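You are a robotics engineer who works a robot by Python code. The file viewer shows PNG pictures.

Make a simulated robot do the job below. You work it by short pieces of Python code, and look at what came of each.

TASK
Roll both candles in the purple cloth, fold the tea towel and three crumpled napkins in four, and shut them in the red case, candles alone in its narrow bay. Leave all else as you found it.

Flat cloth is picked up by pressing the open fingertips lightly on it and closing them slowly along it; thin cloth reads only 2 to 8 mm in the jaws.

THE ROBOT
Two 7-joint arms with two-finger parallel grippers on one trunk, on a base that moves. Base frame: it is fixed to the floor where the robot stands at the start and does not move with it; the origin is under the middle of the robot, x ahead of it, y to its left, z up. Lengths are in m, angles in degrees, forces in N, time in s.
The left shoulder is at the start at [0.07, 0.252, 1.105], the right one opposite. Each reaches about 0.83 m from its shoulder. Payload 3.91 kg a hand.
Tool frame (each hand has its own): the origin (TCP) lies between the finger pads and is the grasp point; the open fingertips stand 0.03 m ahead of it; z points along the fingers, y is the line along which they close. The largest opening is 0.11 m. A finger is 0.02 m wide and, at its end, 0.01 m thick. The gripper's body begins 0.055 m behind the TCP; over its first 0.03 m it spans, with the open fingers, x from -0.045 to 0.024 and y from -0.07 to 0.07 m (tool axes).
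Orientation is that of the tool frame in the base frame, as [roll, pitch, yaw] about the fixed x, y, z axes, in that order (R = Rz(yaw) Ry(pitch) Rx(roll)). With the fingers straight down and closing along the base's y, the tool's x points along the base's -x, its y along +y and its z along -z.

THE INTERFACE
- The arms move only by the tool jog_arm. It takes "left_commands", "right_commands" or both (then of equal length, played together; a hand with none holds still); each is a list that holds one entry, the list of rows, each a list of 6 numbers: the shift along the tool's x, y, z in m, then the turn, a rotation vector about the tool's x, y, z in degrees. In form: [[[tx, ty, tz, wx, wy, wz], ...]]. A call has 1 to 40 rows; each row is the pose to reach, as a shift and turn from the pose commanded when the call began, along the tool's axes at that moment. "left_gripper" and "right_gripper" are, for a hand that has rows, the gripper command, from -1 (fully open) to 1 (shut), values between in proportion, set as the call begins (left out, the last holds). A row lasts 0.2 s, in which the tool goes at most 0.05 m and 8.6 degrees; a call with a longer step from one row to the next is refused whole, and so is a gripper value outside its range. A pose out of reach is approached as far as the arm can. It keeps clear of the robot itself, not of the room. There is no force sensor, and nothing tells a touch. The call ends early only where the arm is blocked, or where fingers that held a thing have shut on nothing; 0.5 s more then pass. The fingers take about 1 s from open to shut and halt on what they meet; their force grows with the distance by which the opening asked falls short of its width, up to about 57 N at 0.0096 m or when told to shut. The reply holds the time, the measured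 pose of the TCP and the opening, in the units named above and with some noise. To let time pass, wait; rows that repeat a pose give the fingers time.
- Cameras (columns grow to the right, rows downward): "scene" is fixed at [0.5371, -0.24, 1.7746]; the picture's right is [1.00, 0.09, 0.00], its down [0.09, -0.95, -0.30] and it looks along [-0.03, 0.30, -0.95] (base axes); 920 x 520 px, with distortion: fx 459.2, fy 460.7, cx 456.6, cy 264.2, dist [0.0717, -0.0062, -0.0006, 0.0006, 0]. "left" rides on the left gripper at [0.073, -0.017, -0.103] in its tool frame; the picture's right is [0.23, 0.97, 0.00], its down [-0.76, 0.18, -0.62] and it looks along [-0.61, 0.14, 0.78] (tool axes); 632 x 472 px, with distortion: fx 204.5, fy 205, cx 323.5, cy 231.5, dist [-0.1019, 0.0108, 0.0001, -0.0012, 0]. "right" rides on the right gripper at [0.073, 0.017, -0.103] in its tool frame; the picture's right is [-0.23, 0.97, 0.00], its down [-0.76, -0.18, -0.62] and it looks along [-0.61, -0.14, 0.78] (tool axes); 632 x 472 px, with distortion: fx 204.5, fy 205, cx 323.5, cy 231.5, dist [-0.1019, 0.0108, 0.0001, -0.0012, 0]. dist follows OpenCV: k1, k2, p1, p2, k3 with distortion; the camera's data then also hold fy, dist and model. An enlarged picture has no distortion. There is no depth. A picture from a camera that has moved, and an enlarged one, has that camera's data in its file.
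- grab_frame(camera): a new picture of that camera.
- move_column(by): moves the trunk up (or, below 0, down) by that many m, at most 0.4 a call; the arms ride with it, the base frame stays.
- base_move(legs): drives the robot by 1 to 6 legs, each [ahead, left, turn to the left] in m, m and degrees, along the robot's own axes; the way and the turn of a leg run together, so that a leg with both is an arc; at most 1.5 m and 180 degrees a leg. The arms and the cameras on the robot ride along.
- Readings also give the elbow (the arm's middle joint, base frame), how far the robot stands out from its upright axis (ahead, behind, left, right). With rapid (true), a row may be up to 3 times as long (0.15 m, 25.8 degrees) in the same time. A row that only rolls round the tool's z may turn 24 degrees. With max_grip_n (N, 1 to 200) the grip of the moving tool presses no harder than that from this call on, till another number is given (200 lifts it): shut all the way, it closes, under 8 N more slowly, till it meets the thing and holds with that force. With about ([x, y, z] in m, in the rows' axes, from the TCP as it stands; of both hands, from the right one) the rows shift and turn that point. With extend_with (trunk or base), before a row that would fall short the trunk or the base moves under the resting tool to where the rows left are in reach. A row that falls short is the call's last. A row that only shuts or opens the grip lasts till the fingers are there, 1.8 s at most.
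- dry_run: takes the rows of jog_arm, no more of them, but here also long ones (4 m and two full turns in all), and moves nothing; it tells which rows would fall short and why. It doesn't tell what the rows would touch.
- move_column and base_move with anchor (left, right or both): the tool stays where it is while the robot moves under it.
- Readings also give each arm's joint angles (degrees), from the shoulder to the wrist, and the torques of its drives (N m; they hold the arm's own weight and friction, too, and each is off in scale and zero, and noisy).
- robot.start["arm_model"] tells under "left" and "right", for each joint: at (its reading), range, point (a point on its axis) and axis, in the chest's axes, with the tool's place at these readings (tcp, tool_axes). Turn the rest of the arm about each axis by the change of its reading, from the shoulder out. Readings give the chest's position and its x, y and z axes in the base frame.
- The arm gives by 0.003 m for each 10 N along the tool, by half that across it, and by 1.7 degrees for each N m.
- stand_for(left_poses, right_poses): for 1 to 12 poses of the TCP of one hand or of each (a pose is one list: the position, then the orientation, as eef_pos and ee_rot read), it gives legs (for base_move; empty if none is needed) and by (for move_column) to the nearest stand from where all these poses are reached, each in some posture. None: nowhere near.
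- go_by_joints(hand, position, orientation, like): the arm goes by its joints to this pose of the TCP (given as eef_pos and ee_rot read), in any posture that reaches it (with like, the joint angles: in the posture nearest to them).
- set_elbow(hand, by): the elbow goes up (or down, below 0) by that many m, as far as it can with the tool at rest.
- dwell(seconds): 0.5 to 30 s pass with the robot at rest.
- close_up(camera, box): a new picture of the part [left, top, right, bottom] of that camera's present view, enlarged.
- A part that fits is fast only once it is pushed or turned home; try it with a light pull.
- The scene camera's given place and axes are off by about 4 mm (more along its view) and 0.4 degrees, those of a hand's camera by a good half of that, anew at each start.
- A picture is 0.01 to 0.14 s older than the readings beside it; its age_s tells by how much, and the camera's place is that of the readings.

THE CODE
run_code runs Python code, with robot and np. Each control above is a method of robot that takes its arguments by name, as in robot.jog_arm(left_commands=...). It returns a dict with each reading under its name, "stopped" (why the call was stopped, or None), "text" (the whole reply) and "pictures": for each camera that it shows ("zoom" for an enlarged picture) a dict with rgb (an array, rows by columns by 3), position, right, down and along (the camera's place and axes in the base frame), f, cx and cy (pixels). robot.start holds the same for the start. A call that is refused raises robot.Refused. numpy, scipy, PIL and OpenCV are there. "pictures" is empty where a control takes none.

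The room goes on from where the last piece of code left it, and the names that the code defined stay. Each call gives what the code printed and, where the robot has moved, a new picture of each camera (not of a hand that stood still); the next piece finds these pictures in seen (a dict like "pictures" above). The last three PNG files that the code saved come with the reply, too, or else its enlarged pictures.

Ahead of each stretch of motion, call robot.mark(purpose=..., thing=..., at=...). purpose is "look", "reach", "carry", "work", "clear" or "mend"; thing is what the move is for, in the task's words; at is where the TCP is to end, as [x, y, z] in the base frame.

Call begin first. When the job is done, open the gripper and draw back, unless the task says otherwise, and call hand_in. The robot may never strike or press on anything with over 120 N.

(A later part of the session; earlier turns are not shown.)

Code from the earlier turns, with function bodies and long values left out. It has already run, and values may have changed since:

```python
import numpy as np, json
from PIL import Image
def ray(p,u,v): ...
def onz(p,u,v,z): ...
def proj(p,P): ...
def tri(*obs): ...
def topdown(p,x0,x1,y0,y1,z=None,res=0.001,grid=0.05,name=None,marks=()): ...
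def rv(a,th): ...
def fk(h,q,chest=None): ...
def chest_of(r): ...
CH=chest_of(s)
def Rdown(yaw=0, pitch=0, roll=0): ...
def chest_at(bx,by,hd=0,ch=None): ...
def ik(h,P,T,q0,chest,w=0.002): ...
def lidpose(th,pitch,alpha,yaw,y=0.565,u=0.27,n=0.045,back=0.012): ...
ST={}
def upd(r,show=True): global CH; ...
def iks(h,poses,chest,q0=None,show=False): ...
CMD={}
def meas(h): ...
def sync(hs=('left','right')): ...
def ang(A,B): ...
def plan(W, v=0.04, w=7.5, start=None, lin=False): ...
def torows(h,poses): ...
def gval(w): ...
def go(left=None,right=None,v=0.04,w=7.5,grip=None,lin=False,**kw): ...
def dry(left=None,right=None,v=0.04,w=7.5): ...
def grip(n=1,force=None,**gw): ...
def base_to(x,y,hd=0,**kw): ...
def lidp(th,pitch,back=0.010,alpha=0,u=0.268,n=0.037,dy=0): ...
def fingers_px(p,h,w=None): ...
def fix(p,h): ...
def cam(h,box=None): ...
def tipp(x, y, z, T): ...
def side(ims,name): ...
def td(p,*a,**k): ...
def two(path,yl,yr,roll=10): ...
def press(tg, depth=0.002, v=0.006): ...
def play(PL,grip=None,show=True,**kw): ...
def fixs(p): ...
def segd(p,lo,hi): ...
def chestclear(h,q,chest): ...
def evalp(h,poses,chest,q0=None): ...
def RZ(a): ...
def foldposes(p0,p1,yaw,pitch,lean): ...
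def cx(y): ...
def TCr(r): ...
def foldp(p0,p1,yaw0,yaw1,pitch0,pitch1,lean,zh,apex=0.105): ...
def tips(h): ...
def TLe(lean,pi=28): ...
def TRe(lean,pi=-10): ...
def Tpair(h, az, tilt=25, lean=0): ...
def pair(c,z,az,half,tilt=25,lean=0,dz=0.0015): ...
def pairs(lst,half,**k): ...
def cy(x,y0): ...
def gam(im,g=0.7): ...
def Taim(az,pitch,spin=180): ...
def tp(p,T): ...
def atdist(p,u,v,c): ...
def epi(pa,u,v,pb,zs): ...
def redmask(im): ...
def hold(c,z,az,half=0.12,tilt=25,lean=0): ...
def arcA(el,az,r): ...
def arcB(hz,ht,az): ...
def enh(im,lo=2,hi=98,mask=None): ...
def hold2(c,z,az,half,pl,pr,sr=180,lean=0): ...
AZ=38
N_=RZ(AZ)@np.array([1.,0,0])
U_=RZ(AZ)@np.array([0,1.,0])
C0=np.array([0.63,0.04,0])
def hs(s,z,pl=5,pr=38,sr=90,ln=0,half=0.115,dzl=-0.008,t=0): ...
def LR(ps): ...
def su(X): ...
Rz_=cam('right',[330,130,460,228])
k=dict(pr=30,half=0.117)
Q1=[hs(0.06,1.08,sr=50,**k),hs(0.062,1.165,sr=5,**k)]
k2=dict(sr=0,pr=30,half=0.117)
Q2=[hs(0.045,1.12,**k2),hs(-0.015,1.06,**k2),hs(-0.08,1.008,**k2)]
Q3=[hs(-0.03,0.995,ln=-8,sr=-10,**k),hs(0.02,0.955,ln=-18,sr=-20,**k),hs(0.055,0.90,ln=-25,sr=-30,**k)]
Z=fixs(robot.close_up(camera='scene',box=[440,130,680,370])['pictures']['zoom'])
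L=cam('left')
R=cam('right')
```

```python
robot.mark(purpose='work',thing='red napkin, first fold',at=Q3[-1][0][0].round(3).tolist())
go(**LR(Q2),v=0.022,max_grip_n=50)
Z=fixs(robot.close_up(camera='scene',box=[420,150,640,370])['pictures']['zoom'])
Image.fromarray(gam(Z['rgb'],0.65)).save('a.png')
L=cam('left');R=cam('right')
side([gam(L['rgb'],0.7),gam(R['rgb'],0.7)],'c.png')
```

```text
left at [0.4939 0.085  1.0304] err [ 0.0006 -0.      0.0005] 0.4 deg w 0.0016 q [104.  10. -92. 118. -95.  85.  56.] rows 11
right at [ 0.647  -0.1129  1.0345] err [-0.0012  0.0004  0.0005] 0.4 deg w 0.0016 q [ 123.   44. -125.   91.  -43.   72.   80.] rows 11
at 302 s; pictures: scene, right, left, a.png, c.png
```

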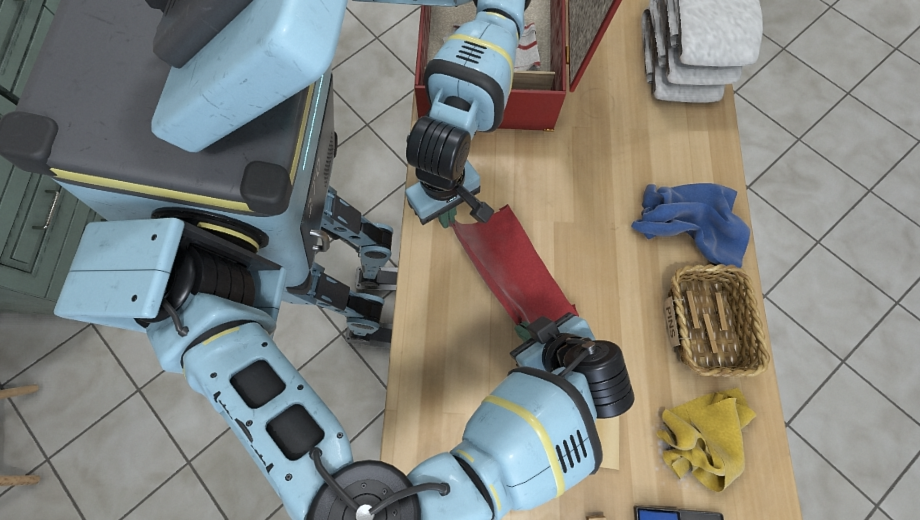

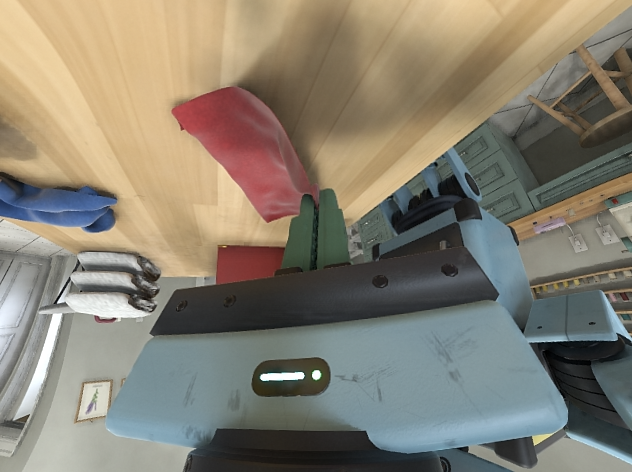

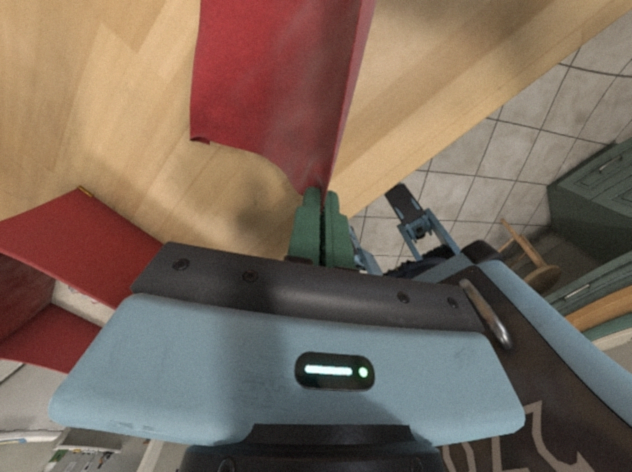

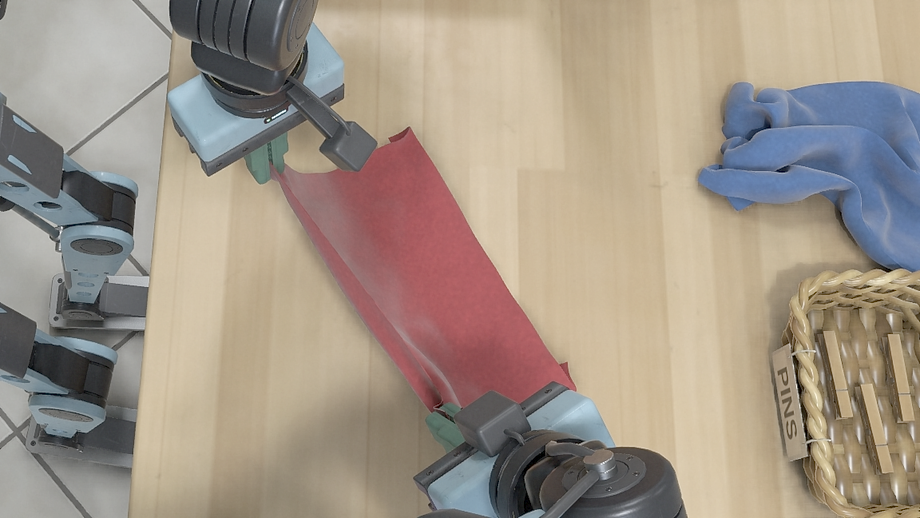

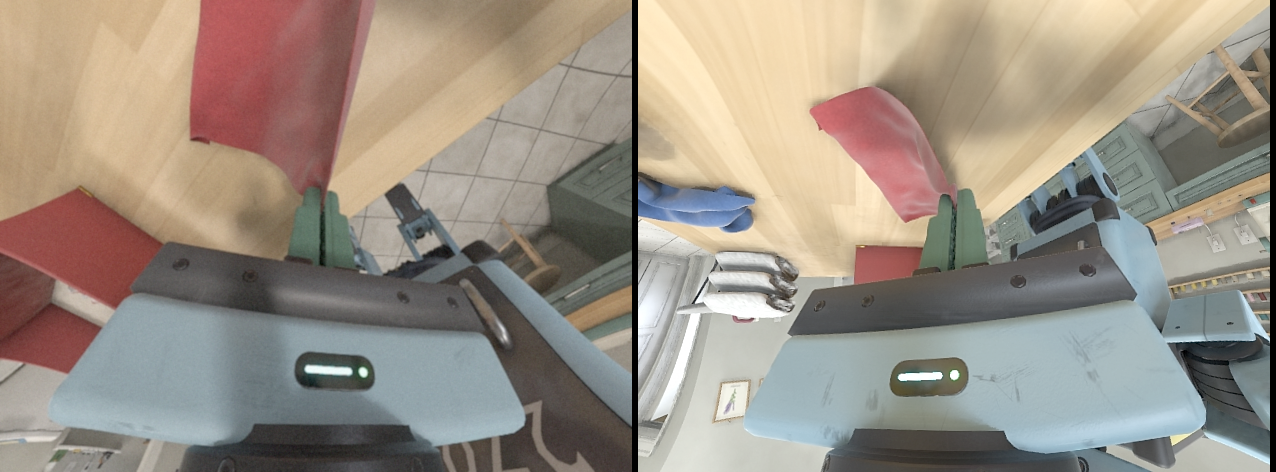

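```python
Lz=cam('left',[165,95,265,170]);Rz_=cam('right',[150,75,260,158])
side([gam(Lz['rgb'],0.55),gam(Rz_['rgb'],0.55)],'a.png')
print('B',su(onz(L,191,138,0.882)),su(onz(L,210,143,0.881)),su(onz(Z,409,127,0.882)))
print('C',su(onz(R,171,110,0.883)),su(onz(R,181,131,0.882)),su(onz(Z,566,362,0.882)),su(onz(Z,576,389,0.882)))
print('mid',su(onz(L,201,5,0.882)),su(onz(Z,490,260,0.882)))
```

```text
B [0.0749 0.1221 0.882 ] [0.0522 0.1243 0.881 ] [0.0749 0.1249 0.882 ]
C [ 0.0571 -0.1461  0.883 ] [ 0.068  -0.1202  0.882 ] [ 0.0626 -0.1232  0.882 ] [ 0.0557 -0.146   0.882 ]
mid [ 0.0621 -0.0083  0.882 ] [ 0.062 -0.016  0.882]
at 302 s; pictures: a.png
```

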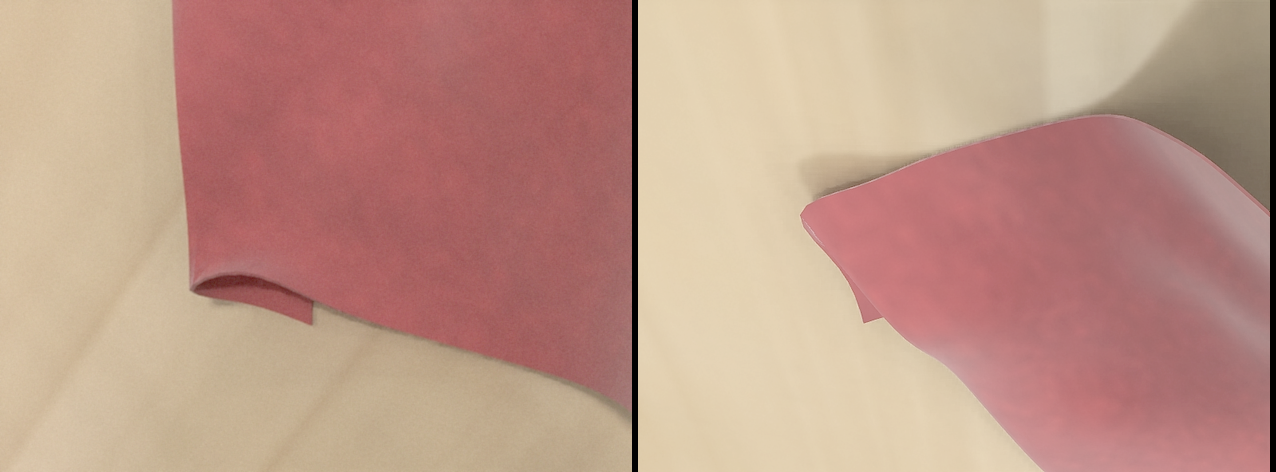

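```python
k=dict(pr=30,half=0.119,t=-0.003)
Q3=[hs(-0.03,0.988,ln=-10,sr=-12,**k),hs(0.02,0.945,ln=-22,sr=-25,**k),hs(0.05,0.90,ln=-30,sr=-35,**k)]
if dry(**LR(Q3)): go(**LR(Q3),v=0.022,max_grip_n=50)
Z=fixs(robot.close_up(camera='scene',box=[420,150,640,370])['pictures']['zoom'])
Image.fromarray(gam(Z['rgb'],0.65)).save('a.png')
L=cam('left');R=cam('right')
side([gam(L['rgb'],0.7),gam(R['rgb'],0.7)],'c.png')
```

```text
dry 6 rows: every row is in reach
left at [0.6081 0.1733 0.9183] err [-0.     -0.0002  0.0004] 0.3 deg w 0.0016 q [ 83.  28. -87.  90. -78.  74.   6.] rows 10
right at [ 0.7523 -0.0368  0.927 ] err [-0.0014  0.0004  0.001 ] 0.3 deg w 0.0016 q [ 102.   17. -123.   47.  -36.   75.  101.] rows 10
at 305 s; pictures: scene, right, left, a.png, c.png
```

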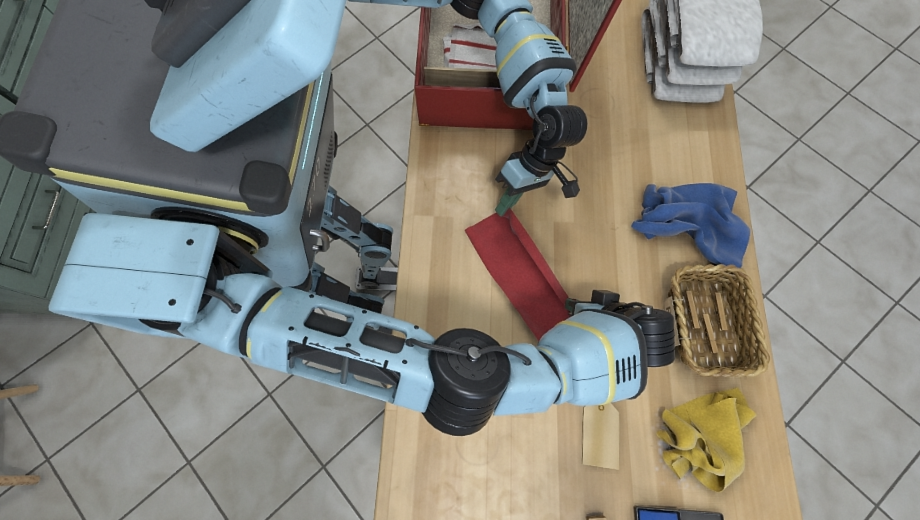

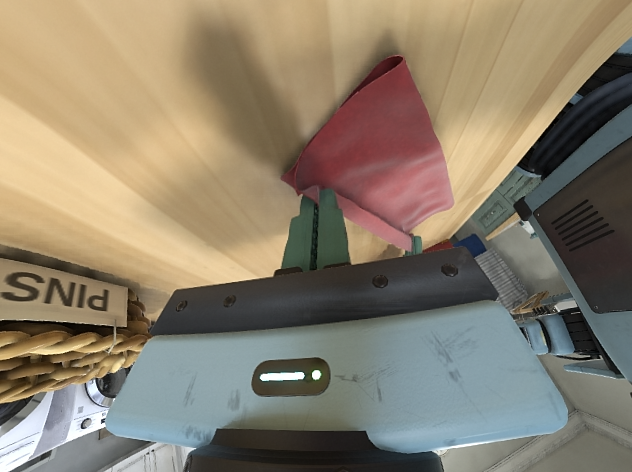

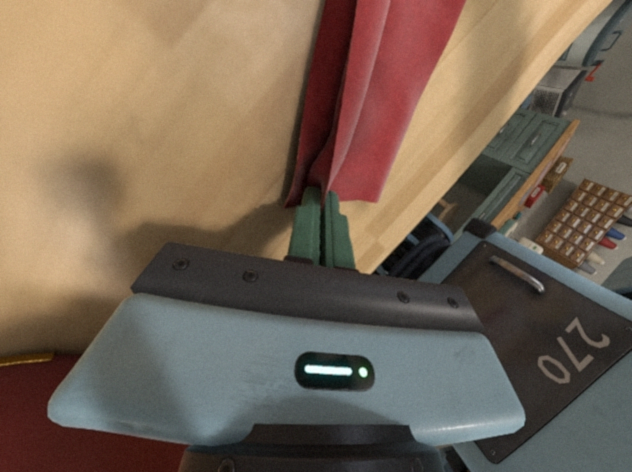

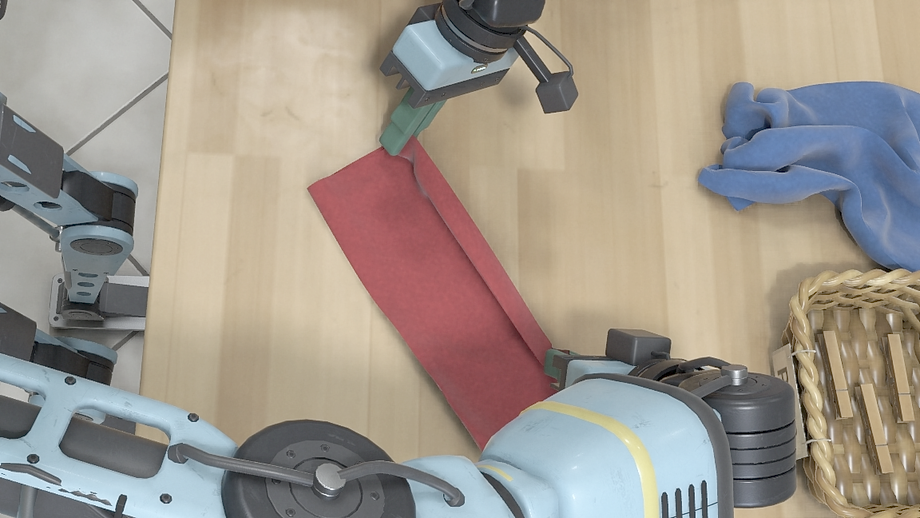

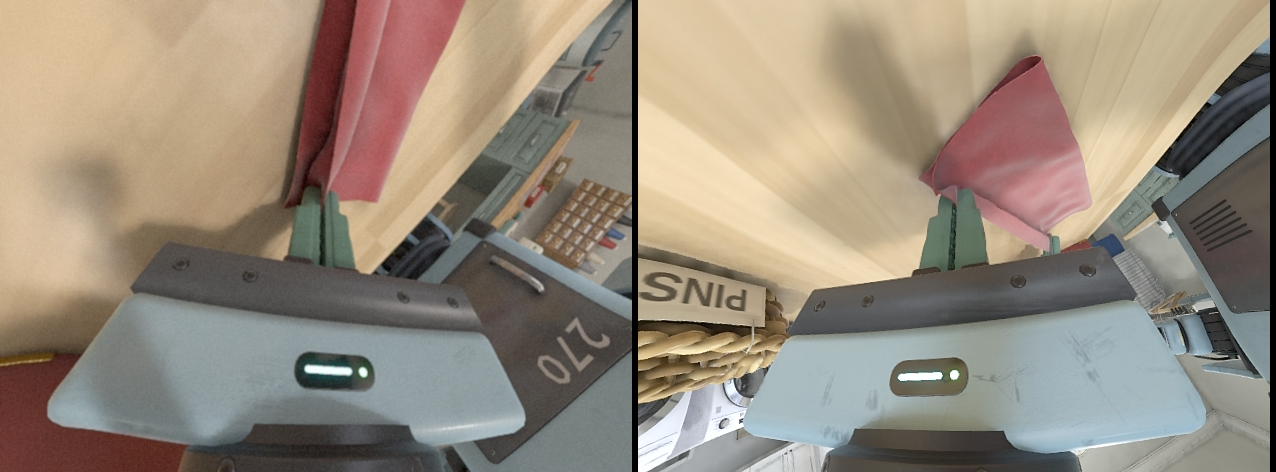

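```python
Lz=cam('left',[260,110,400,215]);Rz_=cam('right',[260,140,440,275])
side([gam(Lz['rgb'],0.55),gam(Rz_['rgb'],0.55)],'a.png')
Z2=fixs(robot.close_up(camera='scene',box=[460,190,560,270])['pictures']['zoom'])
Image.fromarray(gam(Z2['rgb'],0.6)).save('b.png')
print('fold',su(onz(Z,307,188,0.884)),su(onz(Z,400,335,0.884)),su(onz(R,400,55,0.888)))
```

```text
fold [-0.0345  0.1247  0.884 ] [-0.0414 -0.029   0.884 ] [-0.0434 -0.147   0.888 ]
at 305 s; pictures: a.png, b.png
```

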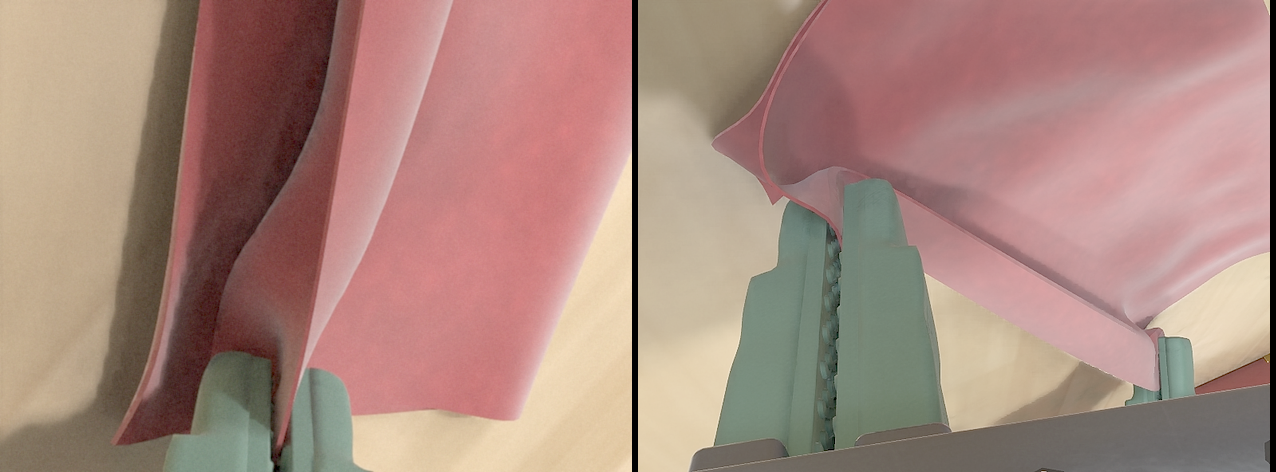

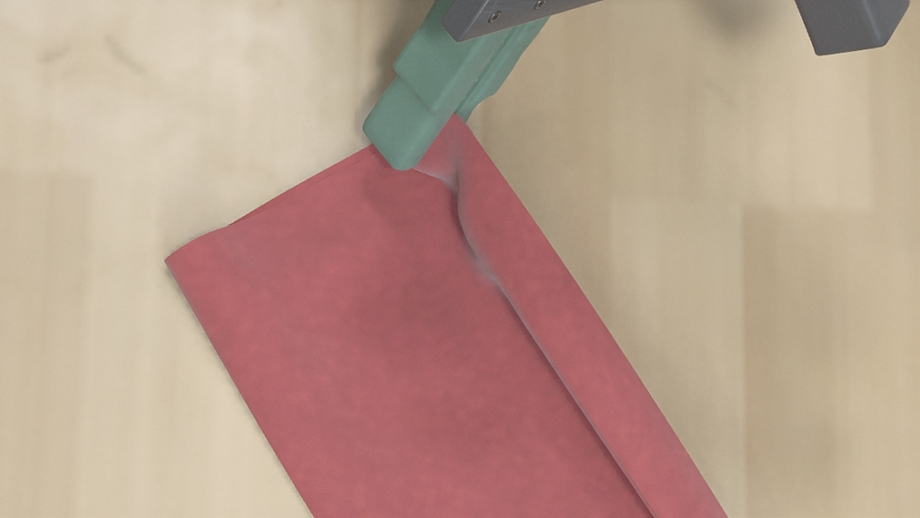

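```python
k=dict(pr=30,ln=-33,sr=-38)
robot.mark(purpose='clear',thing='red napkin, first fold',at=hs(0.055,0.93,half=0.155,**k)[0][0].round(3).tolist())
go(**LR([hs(0.055,0.899,half=0.119,t=-0.003,**k)]),v=0.01,show=False)
grip(left=0.014,right=0.014,force=200)
c2=(C0+0.015*N_-0.011*U_)[:2];AZ2=AZ-90
O=[hs(0.056,0.902,half=0.14,t=-0.003,**k),hs(0.056,0.935,half=0.155,t=-0.003,**k)]
mid=(tp(C0+0.07*N_+0.07*U_+[0,0,0.965],Taim(-100,28)),tp(C0-0.0*N_-0.10*U_+[0,0,0.97],Taim(100,25,215)))
H=pair(c2,0.935,AZ2,0.04,tilt=30)
seq=O+[mid,H]
for h,i in (('left',0),('right',1)): print(iks(h,[p[i] for p in seq+[pair(c2,0.882,AZ2,0.033,tilt=30),pair(c2,1.05,AZ2,0.033,tilt=30)]],CH,show=True))
if dry(**LR(O)): go(**LR(O),v=[0.015,0.03])
dry(**LR([mid,H,pair(c2,0.882,AZ2,0.033,tilt=30),pair(c2,1.05,AZ2,0.033,tilt=30)]))
Z=fixs(robot.close_up(camera='scene',box=[420,150,640,370])['pictures']['zoom'])
Image.fromarray(gam(Z['rgb'],0.65)).save('a.png')
```

```text
left at [0.6127 0.177  0.9167] err [-0.0004 -0.0004  0.0006] 0.3 deg w 0.0135 q [ 82.  28. -86.  87. -76.  75.   2.] rows 1
right at [ 0.7565 -0.0335  0.9265] err [-0.0012  0.0006  0.0015] 0.4 deg w 0.0138 q [ 102.   16. -123.   44.  -35.   76.  103.] rows 1
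    [0.601 0.195 0.919] e 0.000 a 0 [ 82.  32. -86.  91. -76.  75.   3.] elbow [0.5  0.52 1.13]
    [0.592 0.206 0.952] e 0.000 a 0 [ 84.  35. -85.  97. -74.  76.   6.] elbow [0.49 0.54 1.14]
    [0.645 0.152 0.991] e 0.000 a 0 [ 88.  30. -82.  98. -87.  68. -36.] elbow [0.51 0.51 1.16]
    [0.692 0.074 0.966] e 0.000 a 0 [ 89.   0. -80.  49. -78.  90. -94.] elbow [0.54 0.34 1.15]
    [0.686 0.07  0.913] e 0.000 a 0 [ 84.  -2. -82.  45. -80.  86. -98.] elbow [0.53 0.33 1.13]
    [0.686 0.07  1.081] e 0.000 a 0 [ 98.   2. -76.  55. -73.  97. -86.] elbow [0.55 0.35 1.21]
(array([0.0001, 0.02  ]), array([ 97.8556,   1.7948, -75.5728,  55.4857, -72.7246,  97.1215, -85.7244]))
    [ 0.771 -0.05   0.928] e 0.000 a 0 [ 100.   13. -123.   35.  -35.   81.  100.] elbow [ 0.55 -0.19  1.19]
    [ 0.781 -0.062  0.961] e 0.000 a 0 [ 102.   14. -123.   33.  -35.   85.   99.] elbow [ 0.55 -0.19  1.21]
    [ 0.694 -0.051  0.997] e 0.000 a 0 [ 105.   42. -104.   90.  113.  -63.   86.] elbow [ 0.48 -0.33  1.24]
    [0.605 0.007 0.967] e 0.028 a 22 [ 129.   32. -145.  112.  130.  -13.  170.] elbow [ 0.49 -0.3   1.34]
    [0.611 0.011 0.914] e 0.027 a 21 [ 120.   30. -145.  107.  127.   -8.  170.] elbow [ 0.51 -0.28  1.3 ]
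    [0.611 0.011 1.082] e 0.023 a 19 [ 149.   29. -145.  116.  142.  -23.  170.] elbow [ 0.45 -0.28  1.43]
(array([ 0.0276, 21.7066]), array([ 148.9945,   29.0611, -145.    ,  116.1038,  141.7856,  -23.2991,  170.    ]))
dry 2 rows: every row is in reach
left at [0.5908 0.2061 0.9526] err [-0.001  -0.0002  0.0005] 0.3 deg w 0.0135 q [ 85.  36. -86.  97. -73.  76.   6.] rows 4
right at [ 0.7797 -0.0615  0.9616] err [-0.0009  0.0003  0.0006] 0.4 deg w 0.0138 q [ 102.   14. -122.   34.  -35.   85.   99.] rows 4
dry 37 rows: right hand would fall short: row 11, 12, 13, 14, 15, 16, 17, 18, 19, 20, 21, 22, 23, 24, 25 (row 11: joint 3, 7 at its end (1 is at the shoulder); short by 0.005 m and 4.0 degrees; another posture of the arm reaches the last pose; with extend_with the robot looks for a place from which the rows are in reach)
at 307 s; pictures: scene, right, left, a.png
```

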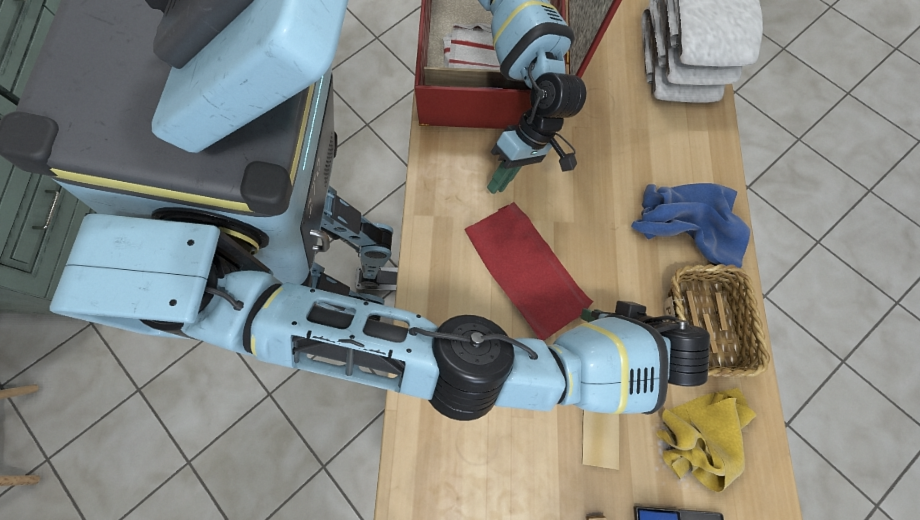

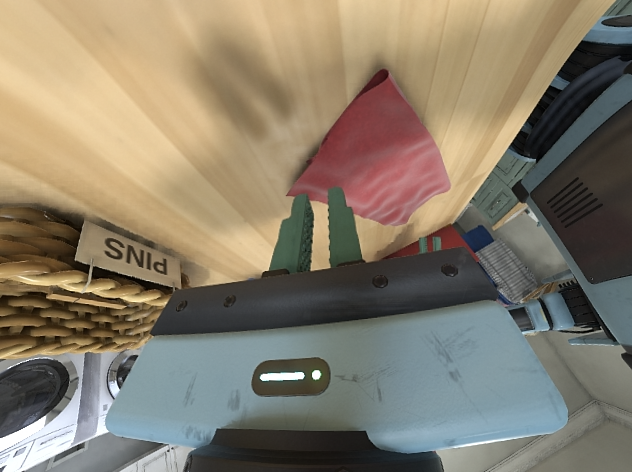

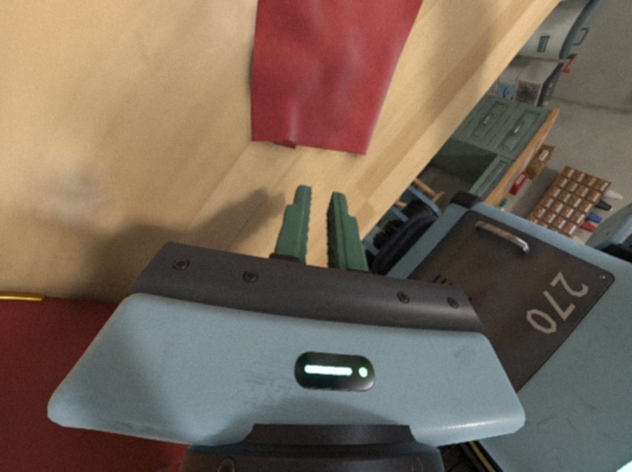

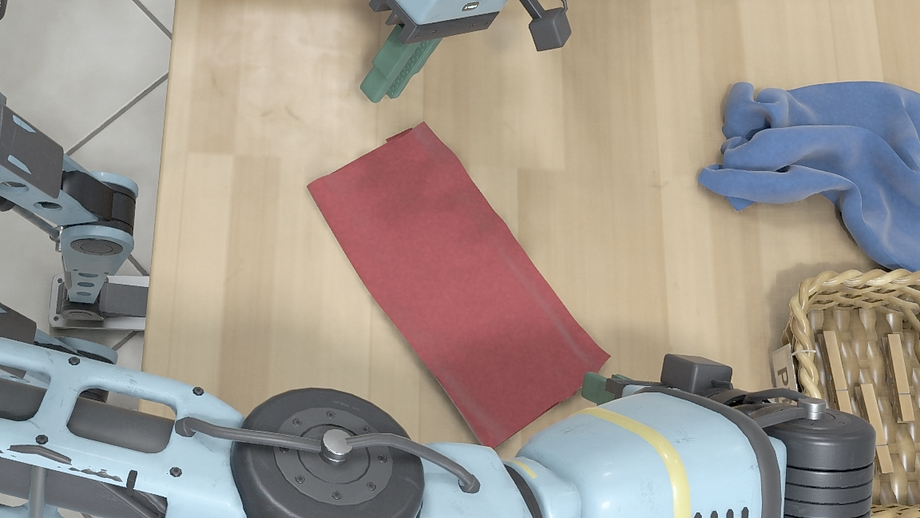

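```python
cs=[su(onz(Z,*p,0.883)) for p in ((307,186),(424,121),(611,356),(489,449))];print(np.array(cs))
Image.fromarray(gam(td(Z,0.48,0.84,-0.16,0.22,z=0.883,res=0.0007),0.7)).save('a.png')
c2=(C0+0.021*N_-0.011*U_)[:2]
mid=(tp(C0+0.075*N_+0.07*U_+[0,0,0.96],Taim(-110,30)),tp(C0+0.005*N_-0.10*U_+[0,0,0.965],Taim(85,24,70)))
H=pair(c2,0.92,AZ2,0.04,tilt=30)
seq=[mid,H,pair(c2,0.882,AZ2,0.035,tilt=30),pair(c2,1.05,AZ2,0.035,tilt=30)]
for h,i in (('left',0),('right',1)): print(iks(h,[p[i] for p in seq],CH,show=True))
dry(**LR(seq))
```

```text
[[-0.0333  0.1266  0.883 ]
 [ 0.0892  0.1221  0.883 ]
 [ 0.0971 -0.1396  0.883 ]
 [-0.0345 -0.1471  0.883 ]]
    [0.651 0.155 0.986] e 0.000 a 0 [ 87.  29. -81.  92. -81.  71. -51.] elbow [0.51 0.5  1.15]
    [0.697 0.078 0.951] e 0.000 a 0 [ 88.  -0. -82.  47. -77.  89. -97.] elbow [0.54 0.34 1.15]
    [0.693 0.075 0.913] e 0.000 a 0 [  85.   -2.  -83.   43.  -79.   86. -100.] elbow [0.53 0.33 1.13]
    [0.693 0.075 1.081] e 0.000 a 0 [ 99.   2. -77.  54. -71.  97. -87.] elbow [0.55 0.35 1.21]
(array([0.0001, 0.0184]), array([ 98.9208,   1.8818, -76.8535,  53.9325, -71.4686,  97.0731, -87.25  ]))
    [ 0.694 -0.048  0.992] e 0.000 a 0 [ 114.   41. -116.   96.  -67.   51.   68.] elbow [ 0.48 -0.33  1.27]
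    [0.61  0.01  0.952] e 0.000 a 0 [ 108.   40. -118.  125. -131.   51.   64.] elbow [ 0.49 -0.33  1.24]
    [0.614 0.013 0.914] e 0.000 a 0 [ 103.   38. -119.  121. -137.   49.   65.] elbow [ 0.5  -0.32  1.21]
    [0.614 0.013 1.082] e 0.000 a 0 [ 122.   43. -107.  128. -107.   58.   54.] elbow [ 0.47 -0.34  1.31]
(array([0.    , 0.0136]), array([ 121.7709,   43.06  , -107.2277,  128.4501, -106.9826,   58.3269,   53.8009]))
dry 25 rows: every row is in reach
at 307 s; pictures: scene, a.png
```

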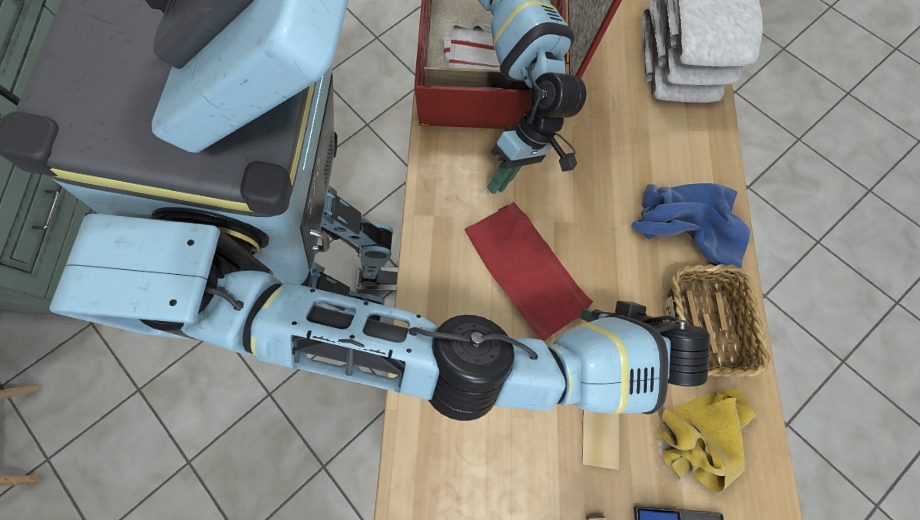

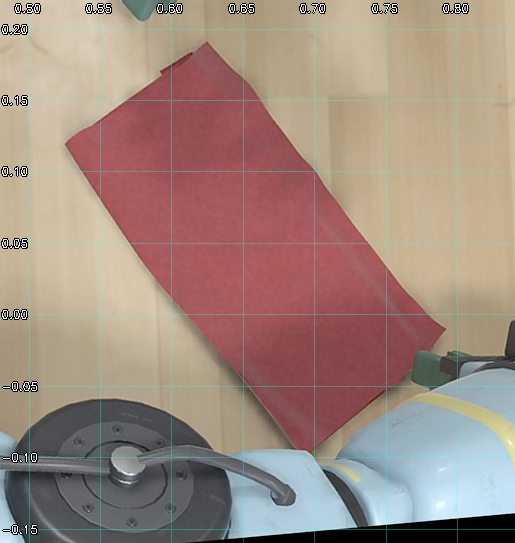

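```python
c2=(C0+0.015*N_-0.0097*U_)[:2]
H=pair(c2,0.905,AZ2,0.035,tilt=30)
robot.mark(purpose='reach',thing='red napkin, middle of the strip',at=pair(c2,0.882,AZ2,0.035,tilt=30)[0][0].round(3).tolist())
go(**LR([mid,pair(c2,0.93,AZ2,0.045,tilt=30),H]),w=8.4,grip={'left':0.046,'right':0.046},max_grip_n=200)
L=cam('left');R=cam('right')
side([gam(L['rgb'],0.7),gam(R['rgb'],0.7)],'c.png')
```

```text
left at [0.6868 0.0722 0.9372] err [-0.0004 -0.0002  0.0012] 0.4 deg w 0.0456 q [ 86.  -0. -82.  48. -78.  87. -96.] rows 19
right at [0.6072 0.0108 0.9401] err [-0.0012 -0.      0.0026] 0.4 deg w 0.0456 q [ 111.   38. -124.  125. -134.   47.   69.] rows 19
at 311 s; pictures: scene, right, left, c.png
```

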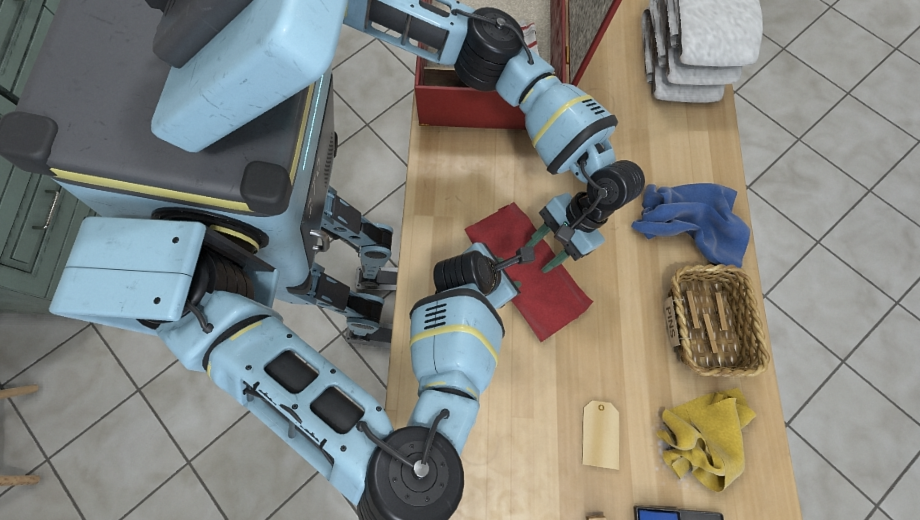

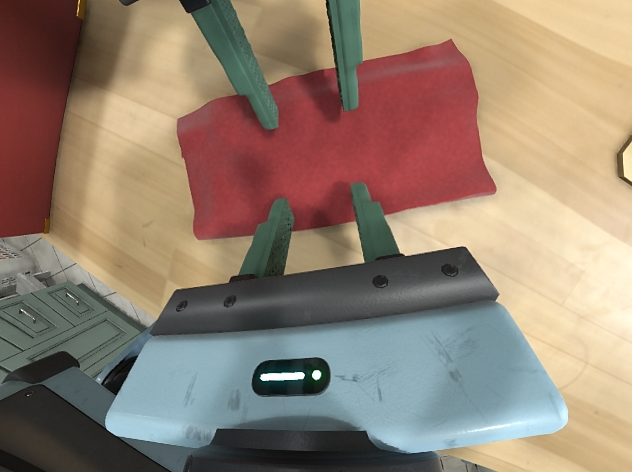

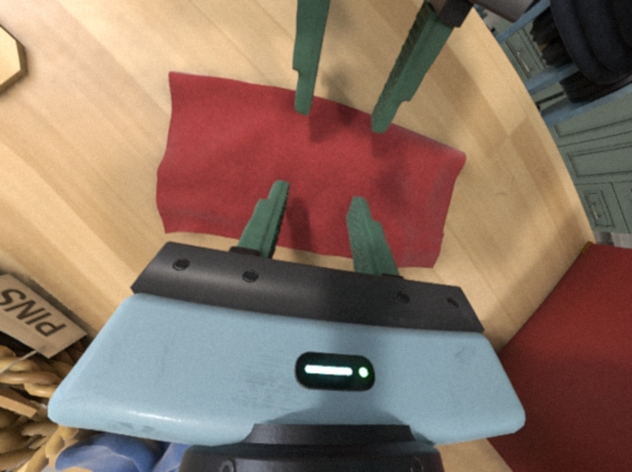

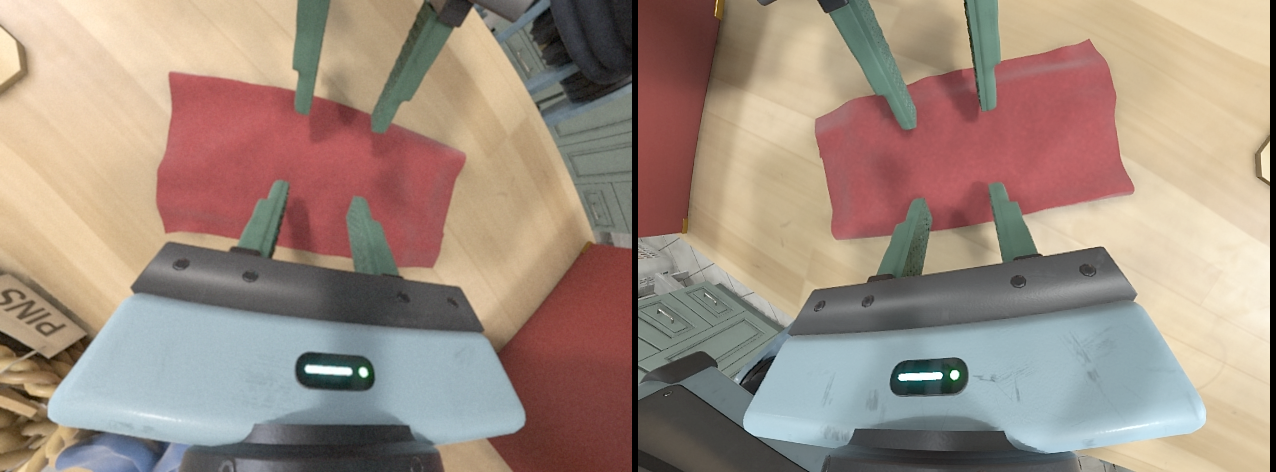

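```python
a=np.array([su(onz(L,*p,0.883)) for p in ((169,72),(165,232),(433,267),(466,155))]);print(a,a[:,1].mean())
b=np.array([su(onz(R,*p,0.884)) for p in ((497,192),(451,39),(177,120),(197,239))]);print(b,b[:,1].mean())
ZH={'left':0.8825,'right':0.8835}
pl=C0+(0.015+0.035)*N_+a[:,1].mean()*U_;pr=C0+(0.015-0.035)*N_+b[:,1].mean()*U_
if abs(a[:,1].mean()+0.01)<0.008 and abs(b[:,1].mean()+0.01)<0.008:
    press({'left':(pl[0],pl[1],Tpair('left',AZ2,30)),'right':(pr[0],pr[1],Tpair('right',AZ2,30))},0.002)
    grip(left=0,right=0,force=7)
L=cam('left');R=cam('right')
side([gam(L['rgb'],0.7),gam(R['rgb'],0.7)],'c.png')
```

```text
[[-0.0315 -0.1505  0.883 ]
 [ 0.1006 -0.1335  0.883 ]
 [ 0.0903  0.1209  0.883 ]
 [-0.0262  0.127   0.883 ]] -0.009025000000000005
[[-0.0389 -0.1573  0.884 ]
 [ 0.095  -0.1399  0.884 ]
 [ 0.0885  0.1197  0.884 ]
 [-0.0308  0.1279  0.884 ]] -0.012400000000000001
give {'left': np.float64(0.0), 'right': np.float64(0.0015)}
give {'left': np.float64(0.0008), 'right': np.float64(0.0016)}
give {'left': np.float64(0.0026), 'right': np.float64(0.0016)}
left tips [0.6749 0.0634 0.8842] low corner z 0.8792
right tips [0.6207 0.0178 0.8881] low corner z 0.8831
left at [0.687  0.0723 0.9099] err [ 0.0002 -0.0006  0.0024] 0.7 deg w 0.0019 q [  84.   -2.  -82.   44.  -79.   86. -100.] rows 1
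right at [0.6088 0.0087 0.9142] err [-0.0013  0.      0.0017] 0.3 deg w 0.0019 q [ 106.   38. -123.  122. -139.   46.   69.] rows 1
at 317 s; pictures: scene, right, left, c.png
```

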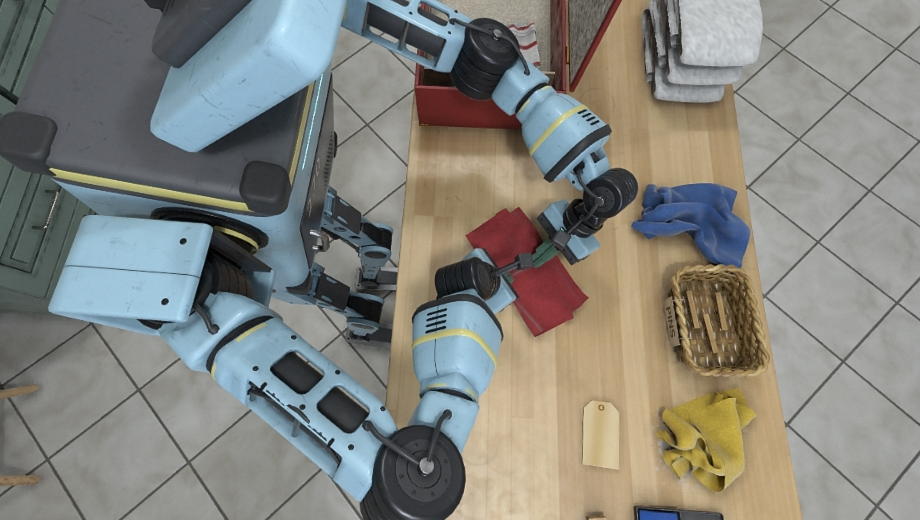

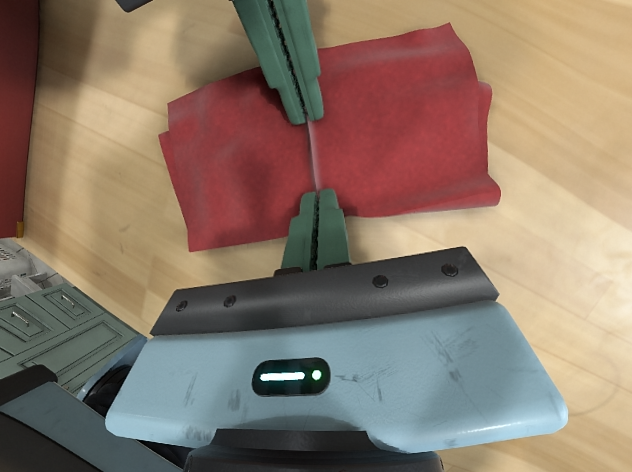

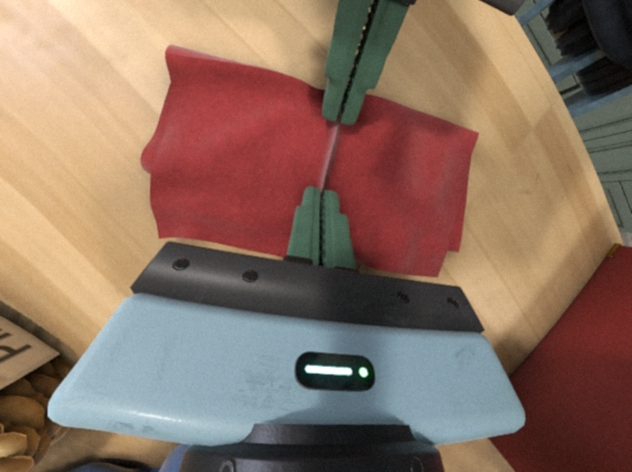

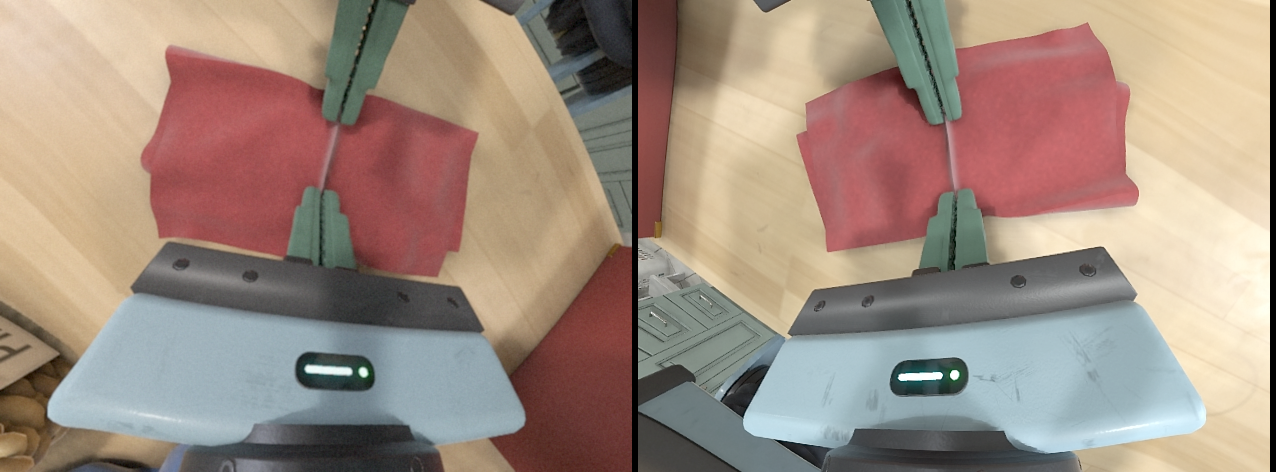

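```python
print('R',np.array([su(onz(R,*p,0.884)) for p in ((501,203),(450,23),(492,87),(168,103),(160,133),(189,251))]))
print('L',np.array([su(onz(L,*p,0.883)) for p in ((167,46),(142,160),(159,238),(437,276),(458,251),(478,132))]))
Lz=cam('left',[250,70,410,215]);Rz_=cam('right',[230,80,400,240])
side([gam(Lz['rgb'],0.55),gam(Rz_['rgb'],0.55)],'a.png')
Z2=fixs(robot.close_up(camera='scene',box=[455,190,615,350])['pictures']['zoom'])
Image.fromarray(gam(Z2['rgb'],0.6)).save('b.png')
```

```text
R [[-0.0449 -0.1441  0.884 ]
 [ 0.0913 -0.1294  0.884 ]
 [ 0.0395 -0.15    0.884 ]
 [ 0.0908  0.1023  0.884 ]
 [ 0.0683  0.1163  0.884 ]
 [-0.0382  0.1149  0.884 ]]
L [[-0.039  -0.1377  0.883 ]
 [ 0.0439 -0.1407  0.883 ]
 [ 0.0977 -0.122   0.883 ]
 [ 0.0925  0.1043  0.883 ]
 [ 0.0674  0.119   0.883 ]
 [-0.036   0.1119  0.883 ]]
at 317 s; pictures: a.png, b.png
```

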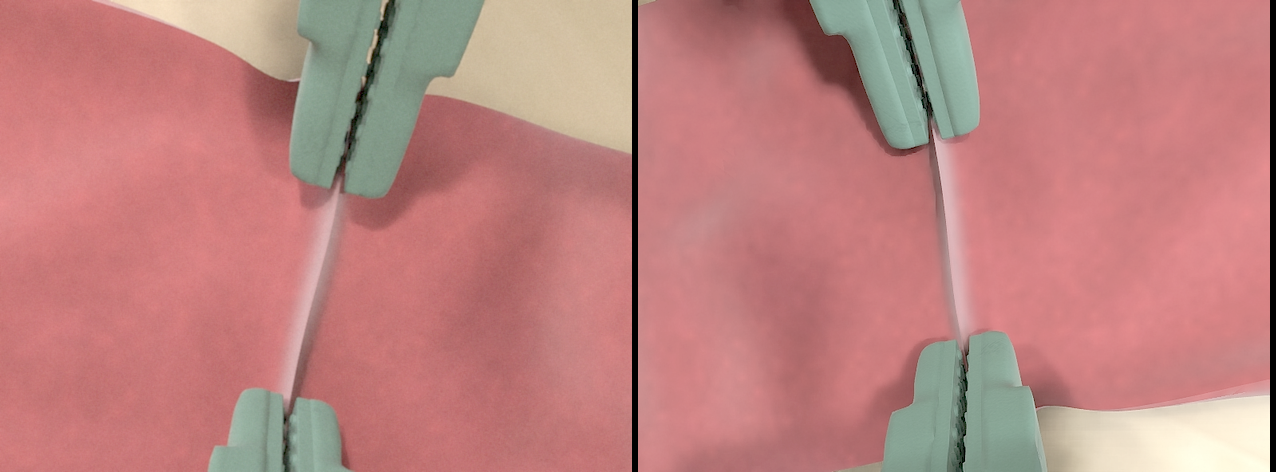

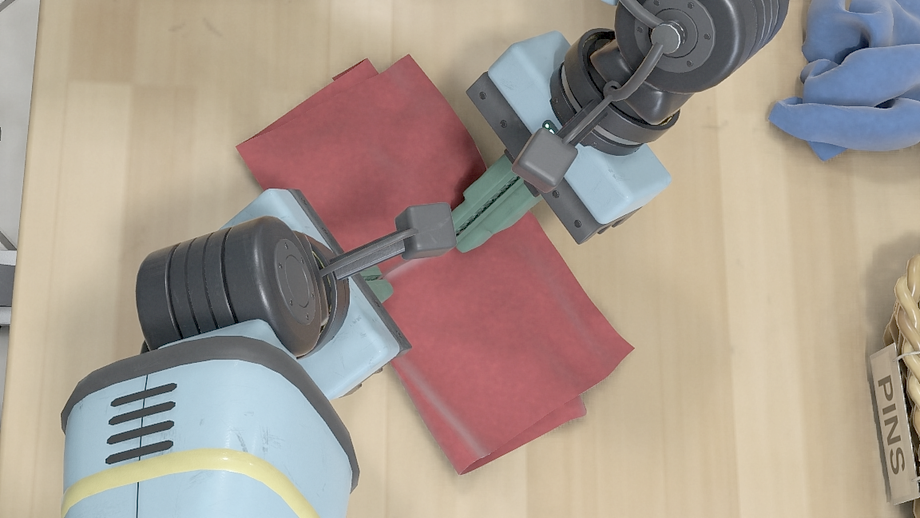

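```python
robot.mark(purpose='mend',thing='red napkin, middle of the strip',at=(CMD['left'][0]-0.018*N_).round(3).tolist())
grip(left=0.05,force=200)
Lz0=cam('left',[200,60,450,250])
P,T=CMD['left']
pl2=pl-0.018*N_
go(left=[(P+[0,0,0.009],T),(P+[0,0,0.009]-0.018*N_,T)],v=0.012,show=False)
ZH['left']=0.880
press({'left':(pl2[0],pl2[1],T)},0.002)
grip(left=0,force=7)
L=cam('left');R=cam('right')
side([gam(L['rgb'],0.7),gam(R['rgb'],0.7)],'c.png')
Lz=cam('left',[200,60,450,250])
side([gam(Lz0['rgb'],0.55),gam(Lz['rgb'],0.55)],'a.png')
```

```text
left at [0.6866 0.0721 0.91  ] err [-0.0002 -0.0008  0.0025] 0.5 deg w 0.0505 q [ 84.  -2. -82.  45. -79.  86. -99.] rows 1
give {'left': np.float64(0.0014)}
left tips [0.6608 0.0518 0.8845] low corner z 0.8795
left at [0.6722 0.0611 0.9104] err [-0.0004 -0.0007  0.0014] 0.5 deg w 0.0027 q [ 84.  -1. -83.  50. -79.  84. -95.] rows 1
at 323 s; pictures: scene, left, c.png, a.png
```

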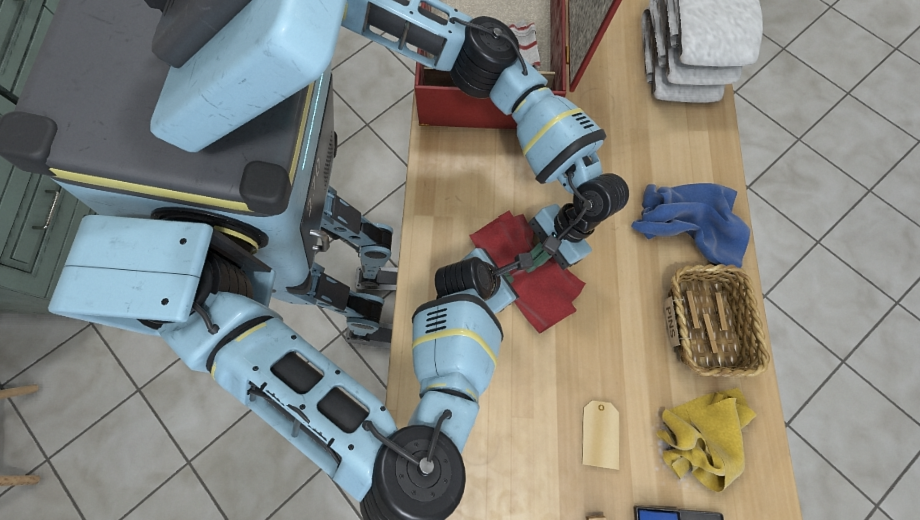

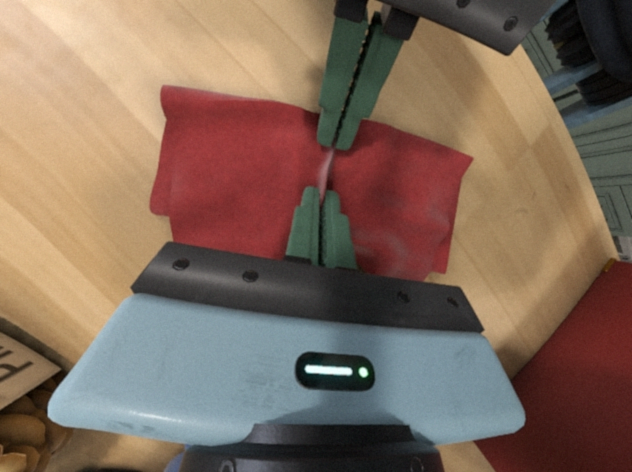

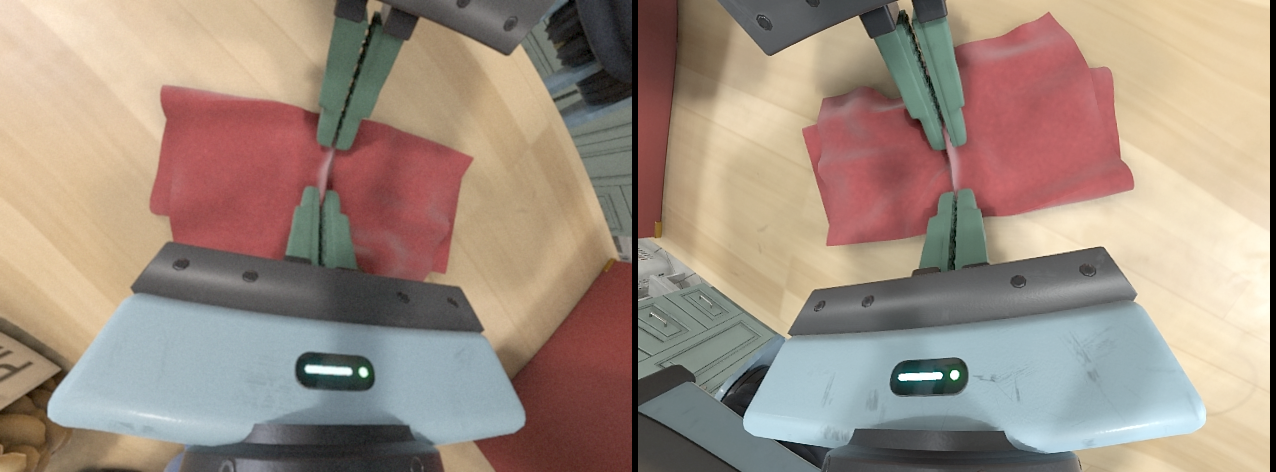

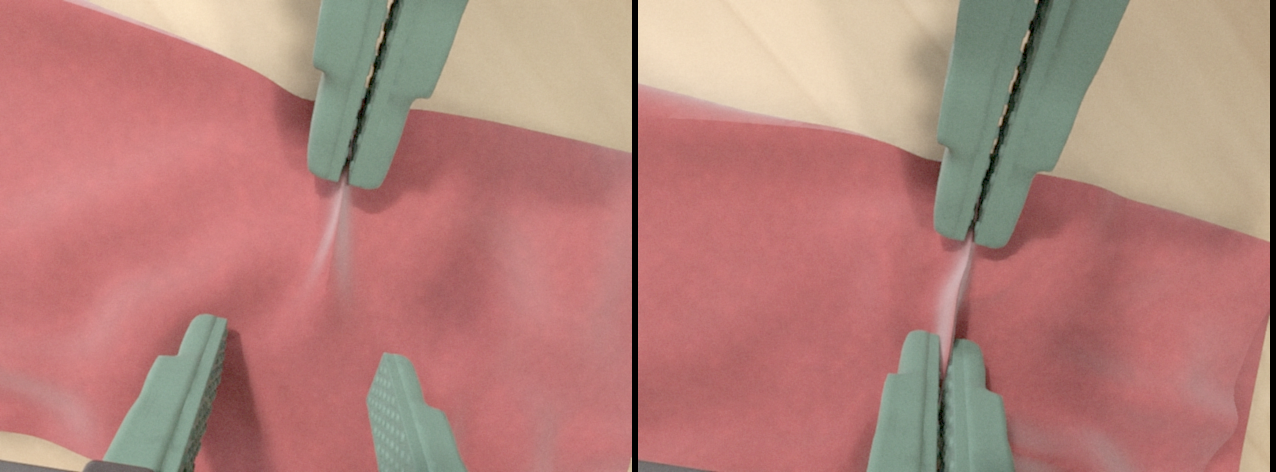

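```python
print('R',np.array([su(onz(R,*p,0.884)) for p in ((494,187),(411,13),(472,68),(185,98),(165,128),(189,246))]))
print('L',np.array([su(onz(L,*p,0.883)) for p in ((162,86),(150,210),(446,272),(473,158))]))
Z2=fixs(robot.close_up(camera='scene',box=[455,190,615,350])['pictures']['zoom'])
Image.fromarray(gam(Z2['rgb'],0.6)).save('b.png')
print(ST['right_width'])
```

```text
R [[-0.0322 -0.14    0.884 ]
 [ 0.1042 -0.1031  0.884 ]
 [ 0.0555 -0.138   0.884 ]
 [ 0.0893  0.0847  0.884 ]
 [ 0.0711  0.1102  0.884 ]
 [-0.0337  0.1137  0.884 ]]
L [[-0.0278 -0.1351  0.883 ]
 [ 0.0605 -0.1305  0.883 ]
 [ 0.0686  0.1132  0.883 ]
 [-0.0323  0.1118  0.883 ]]
0.0019
at 323 s; pictures: b.png
```

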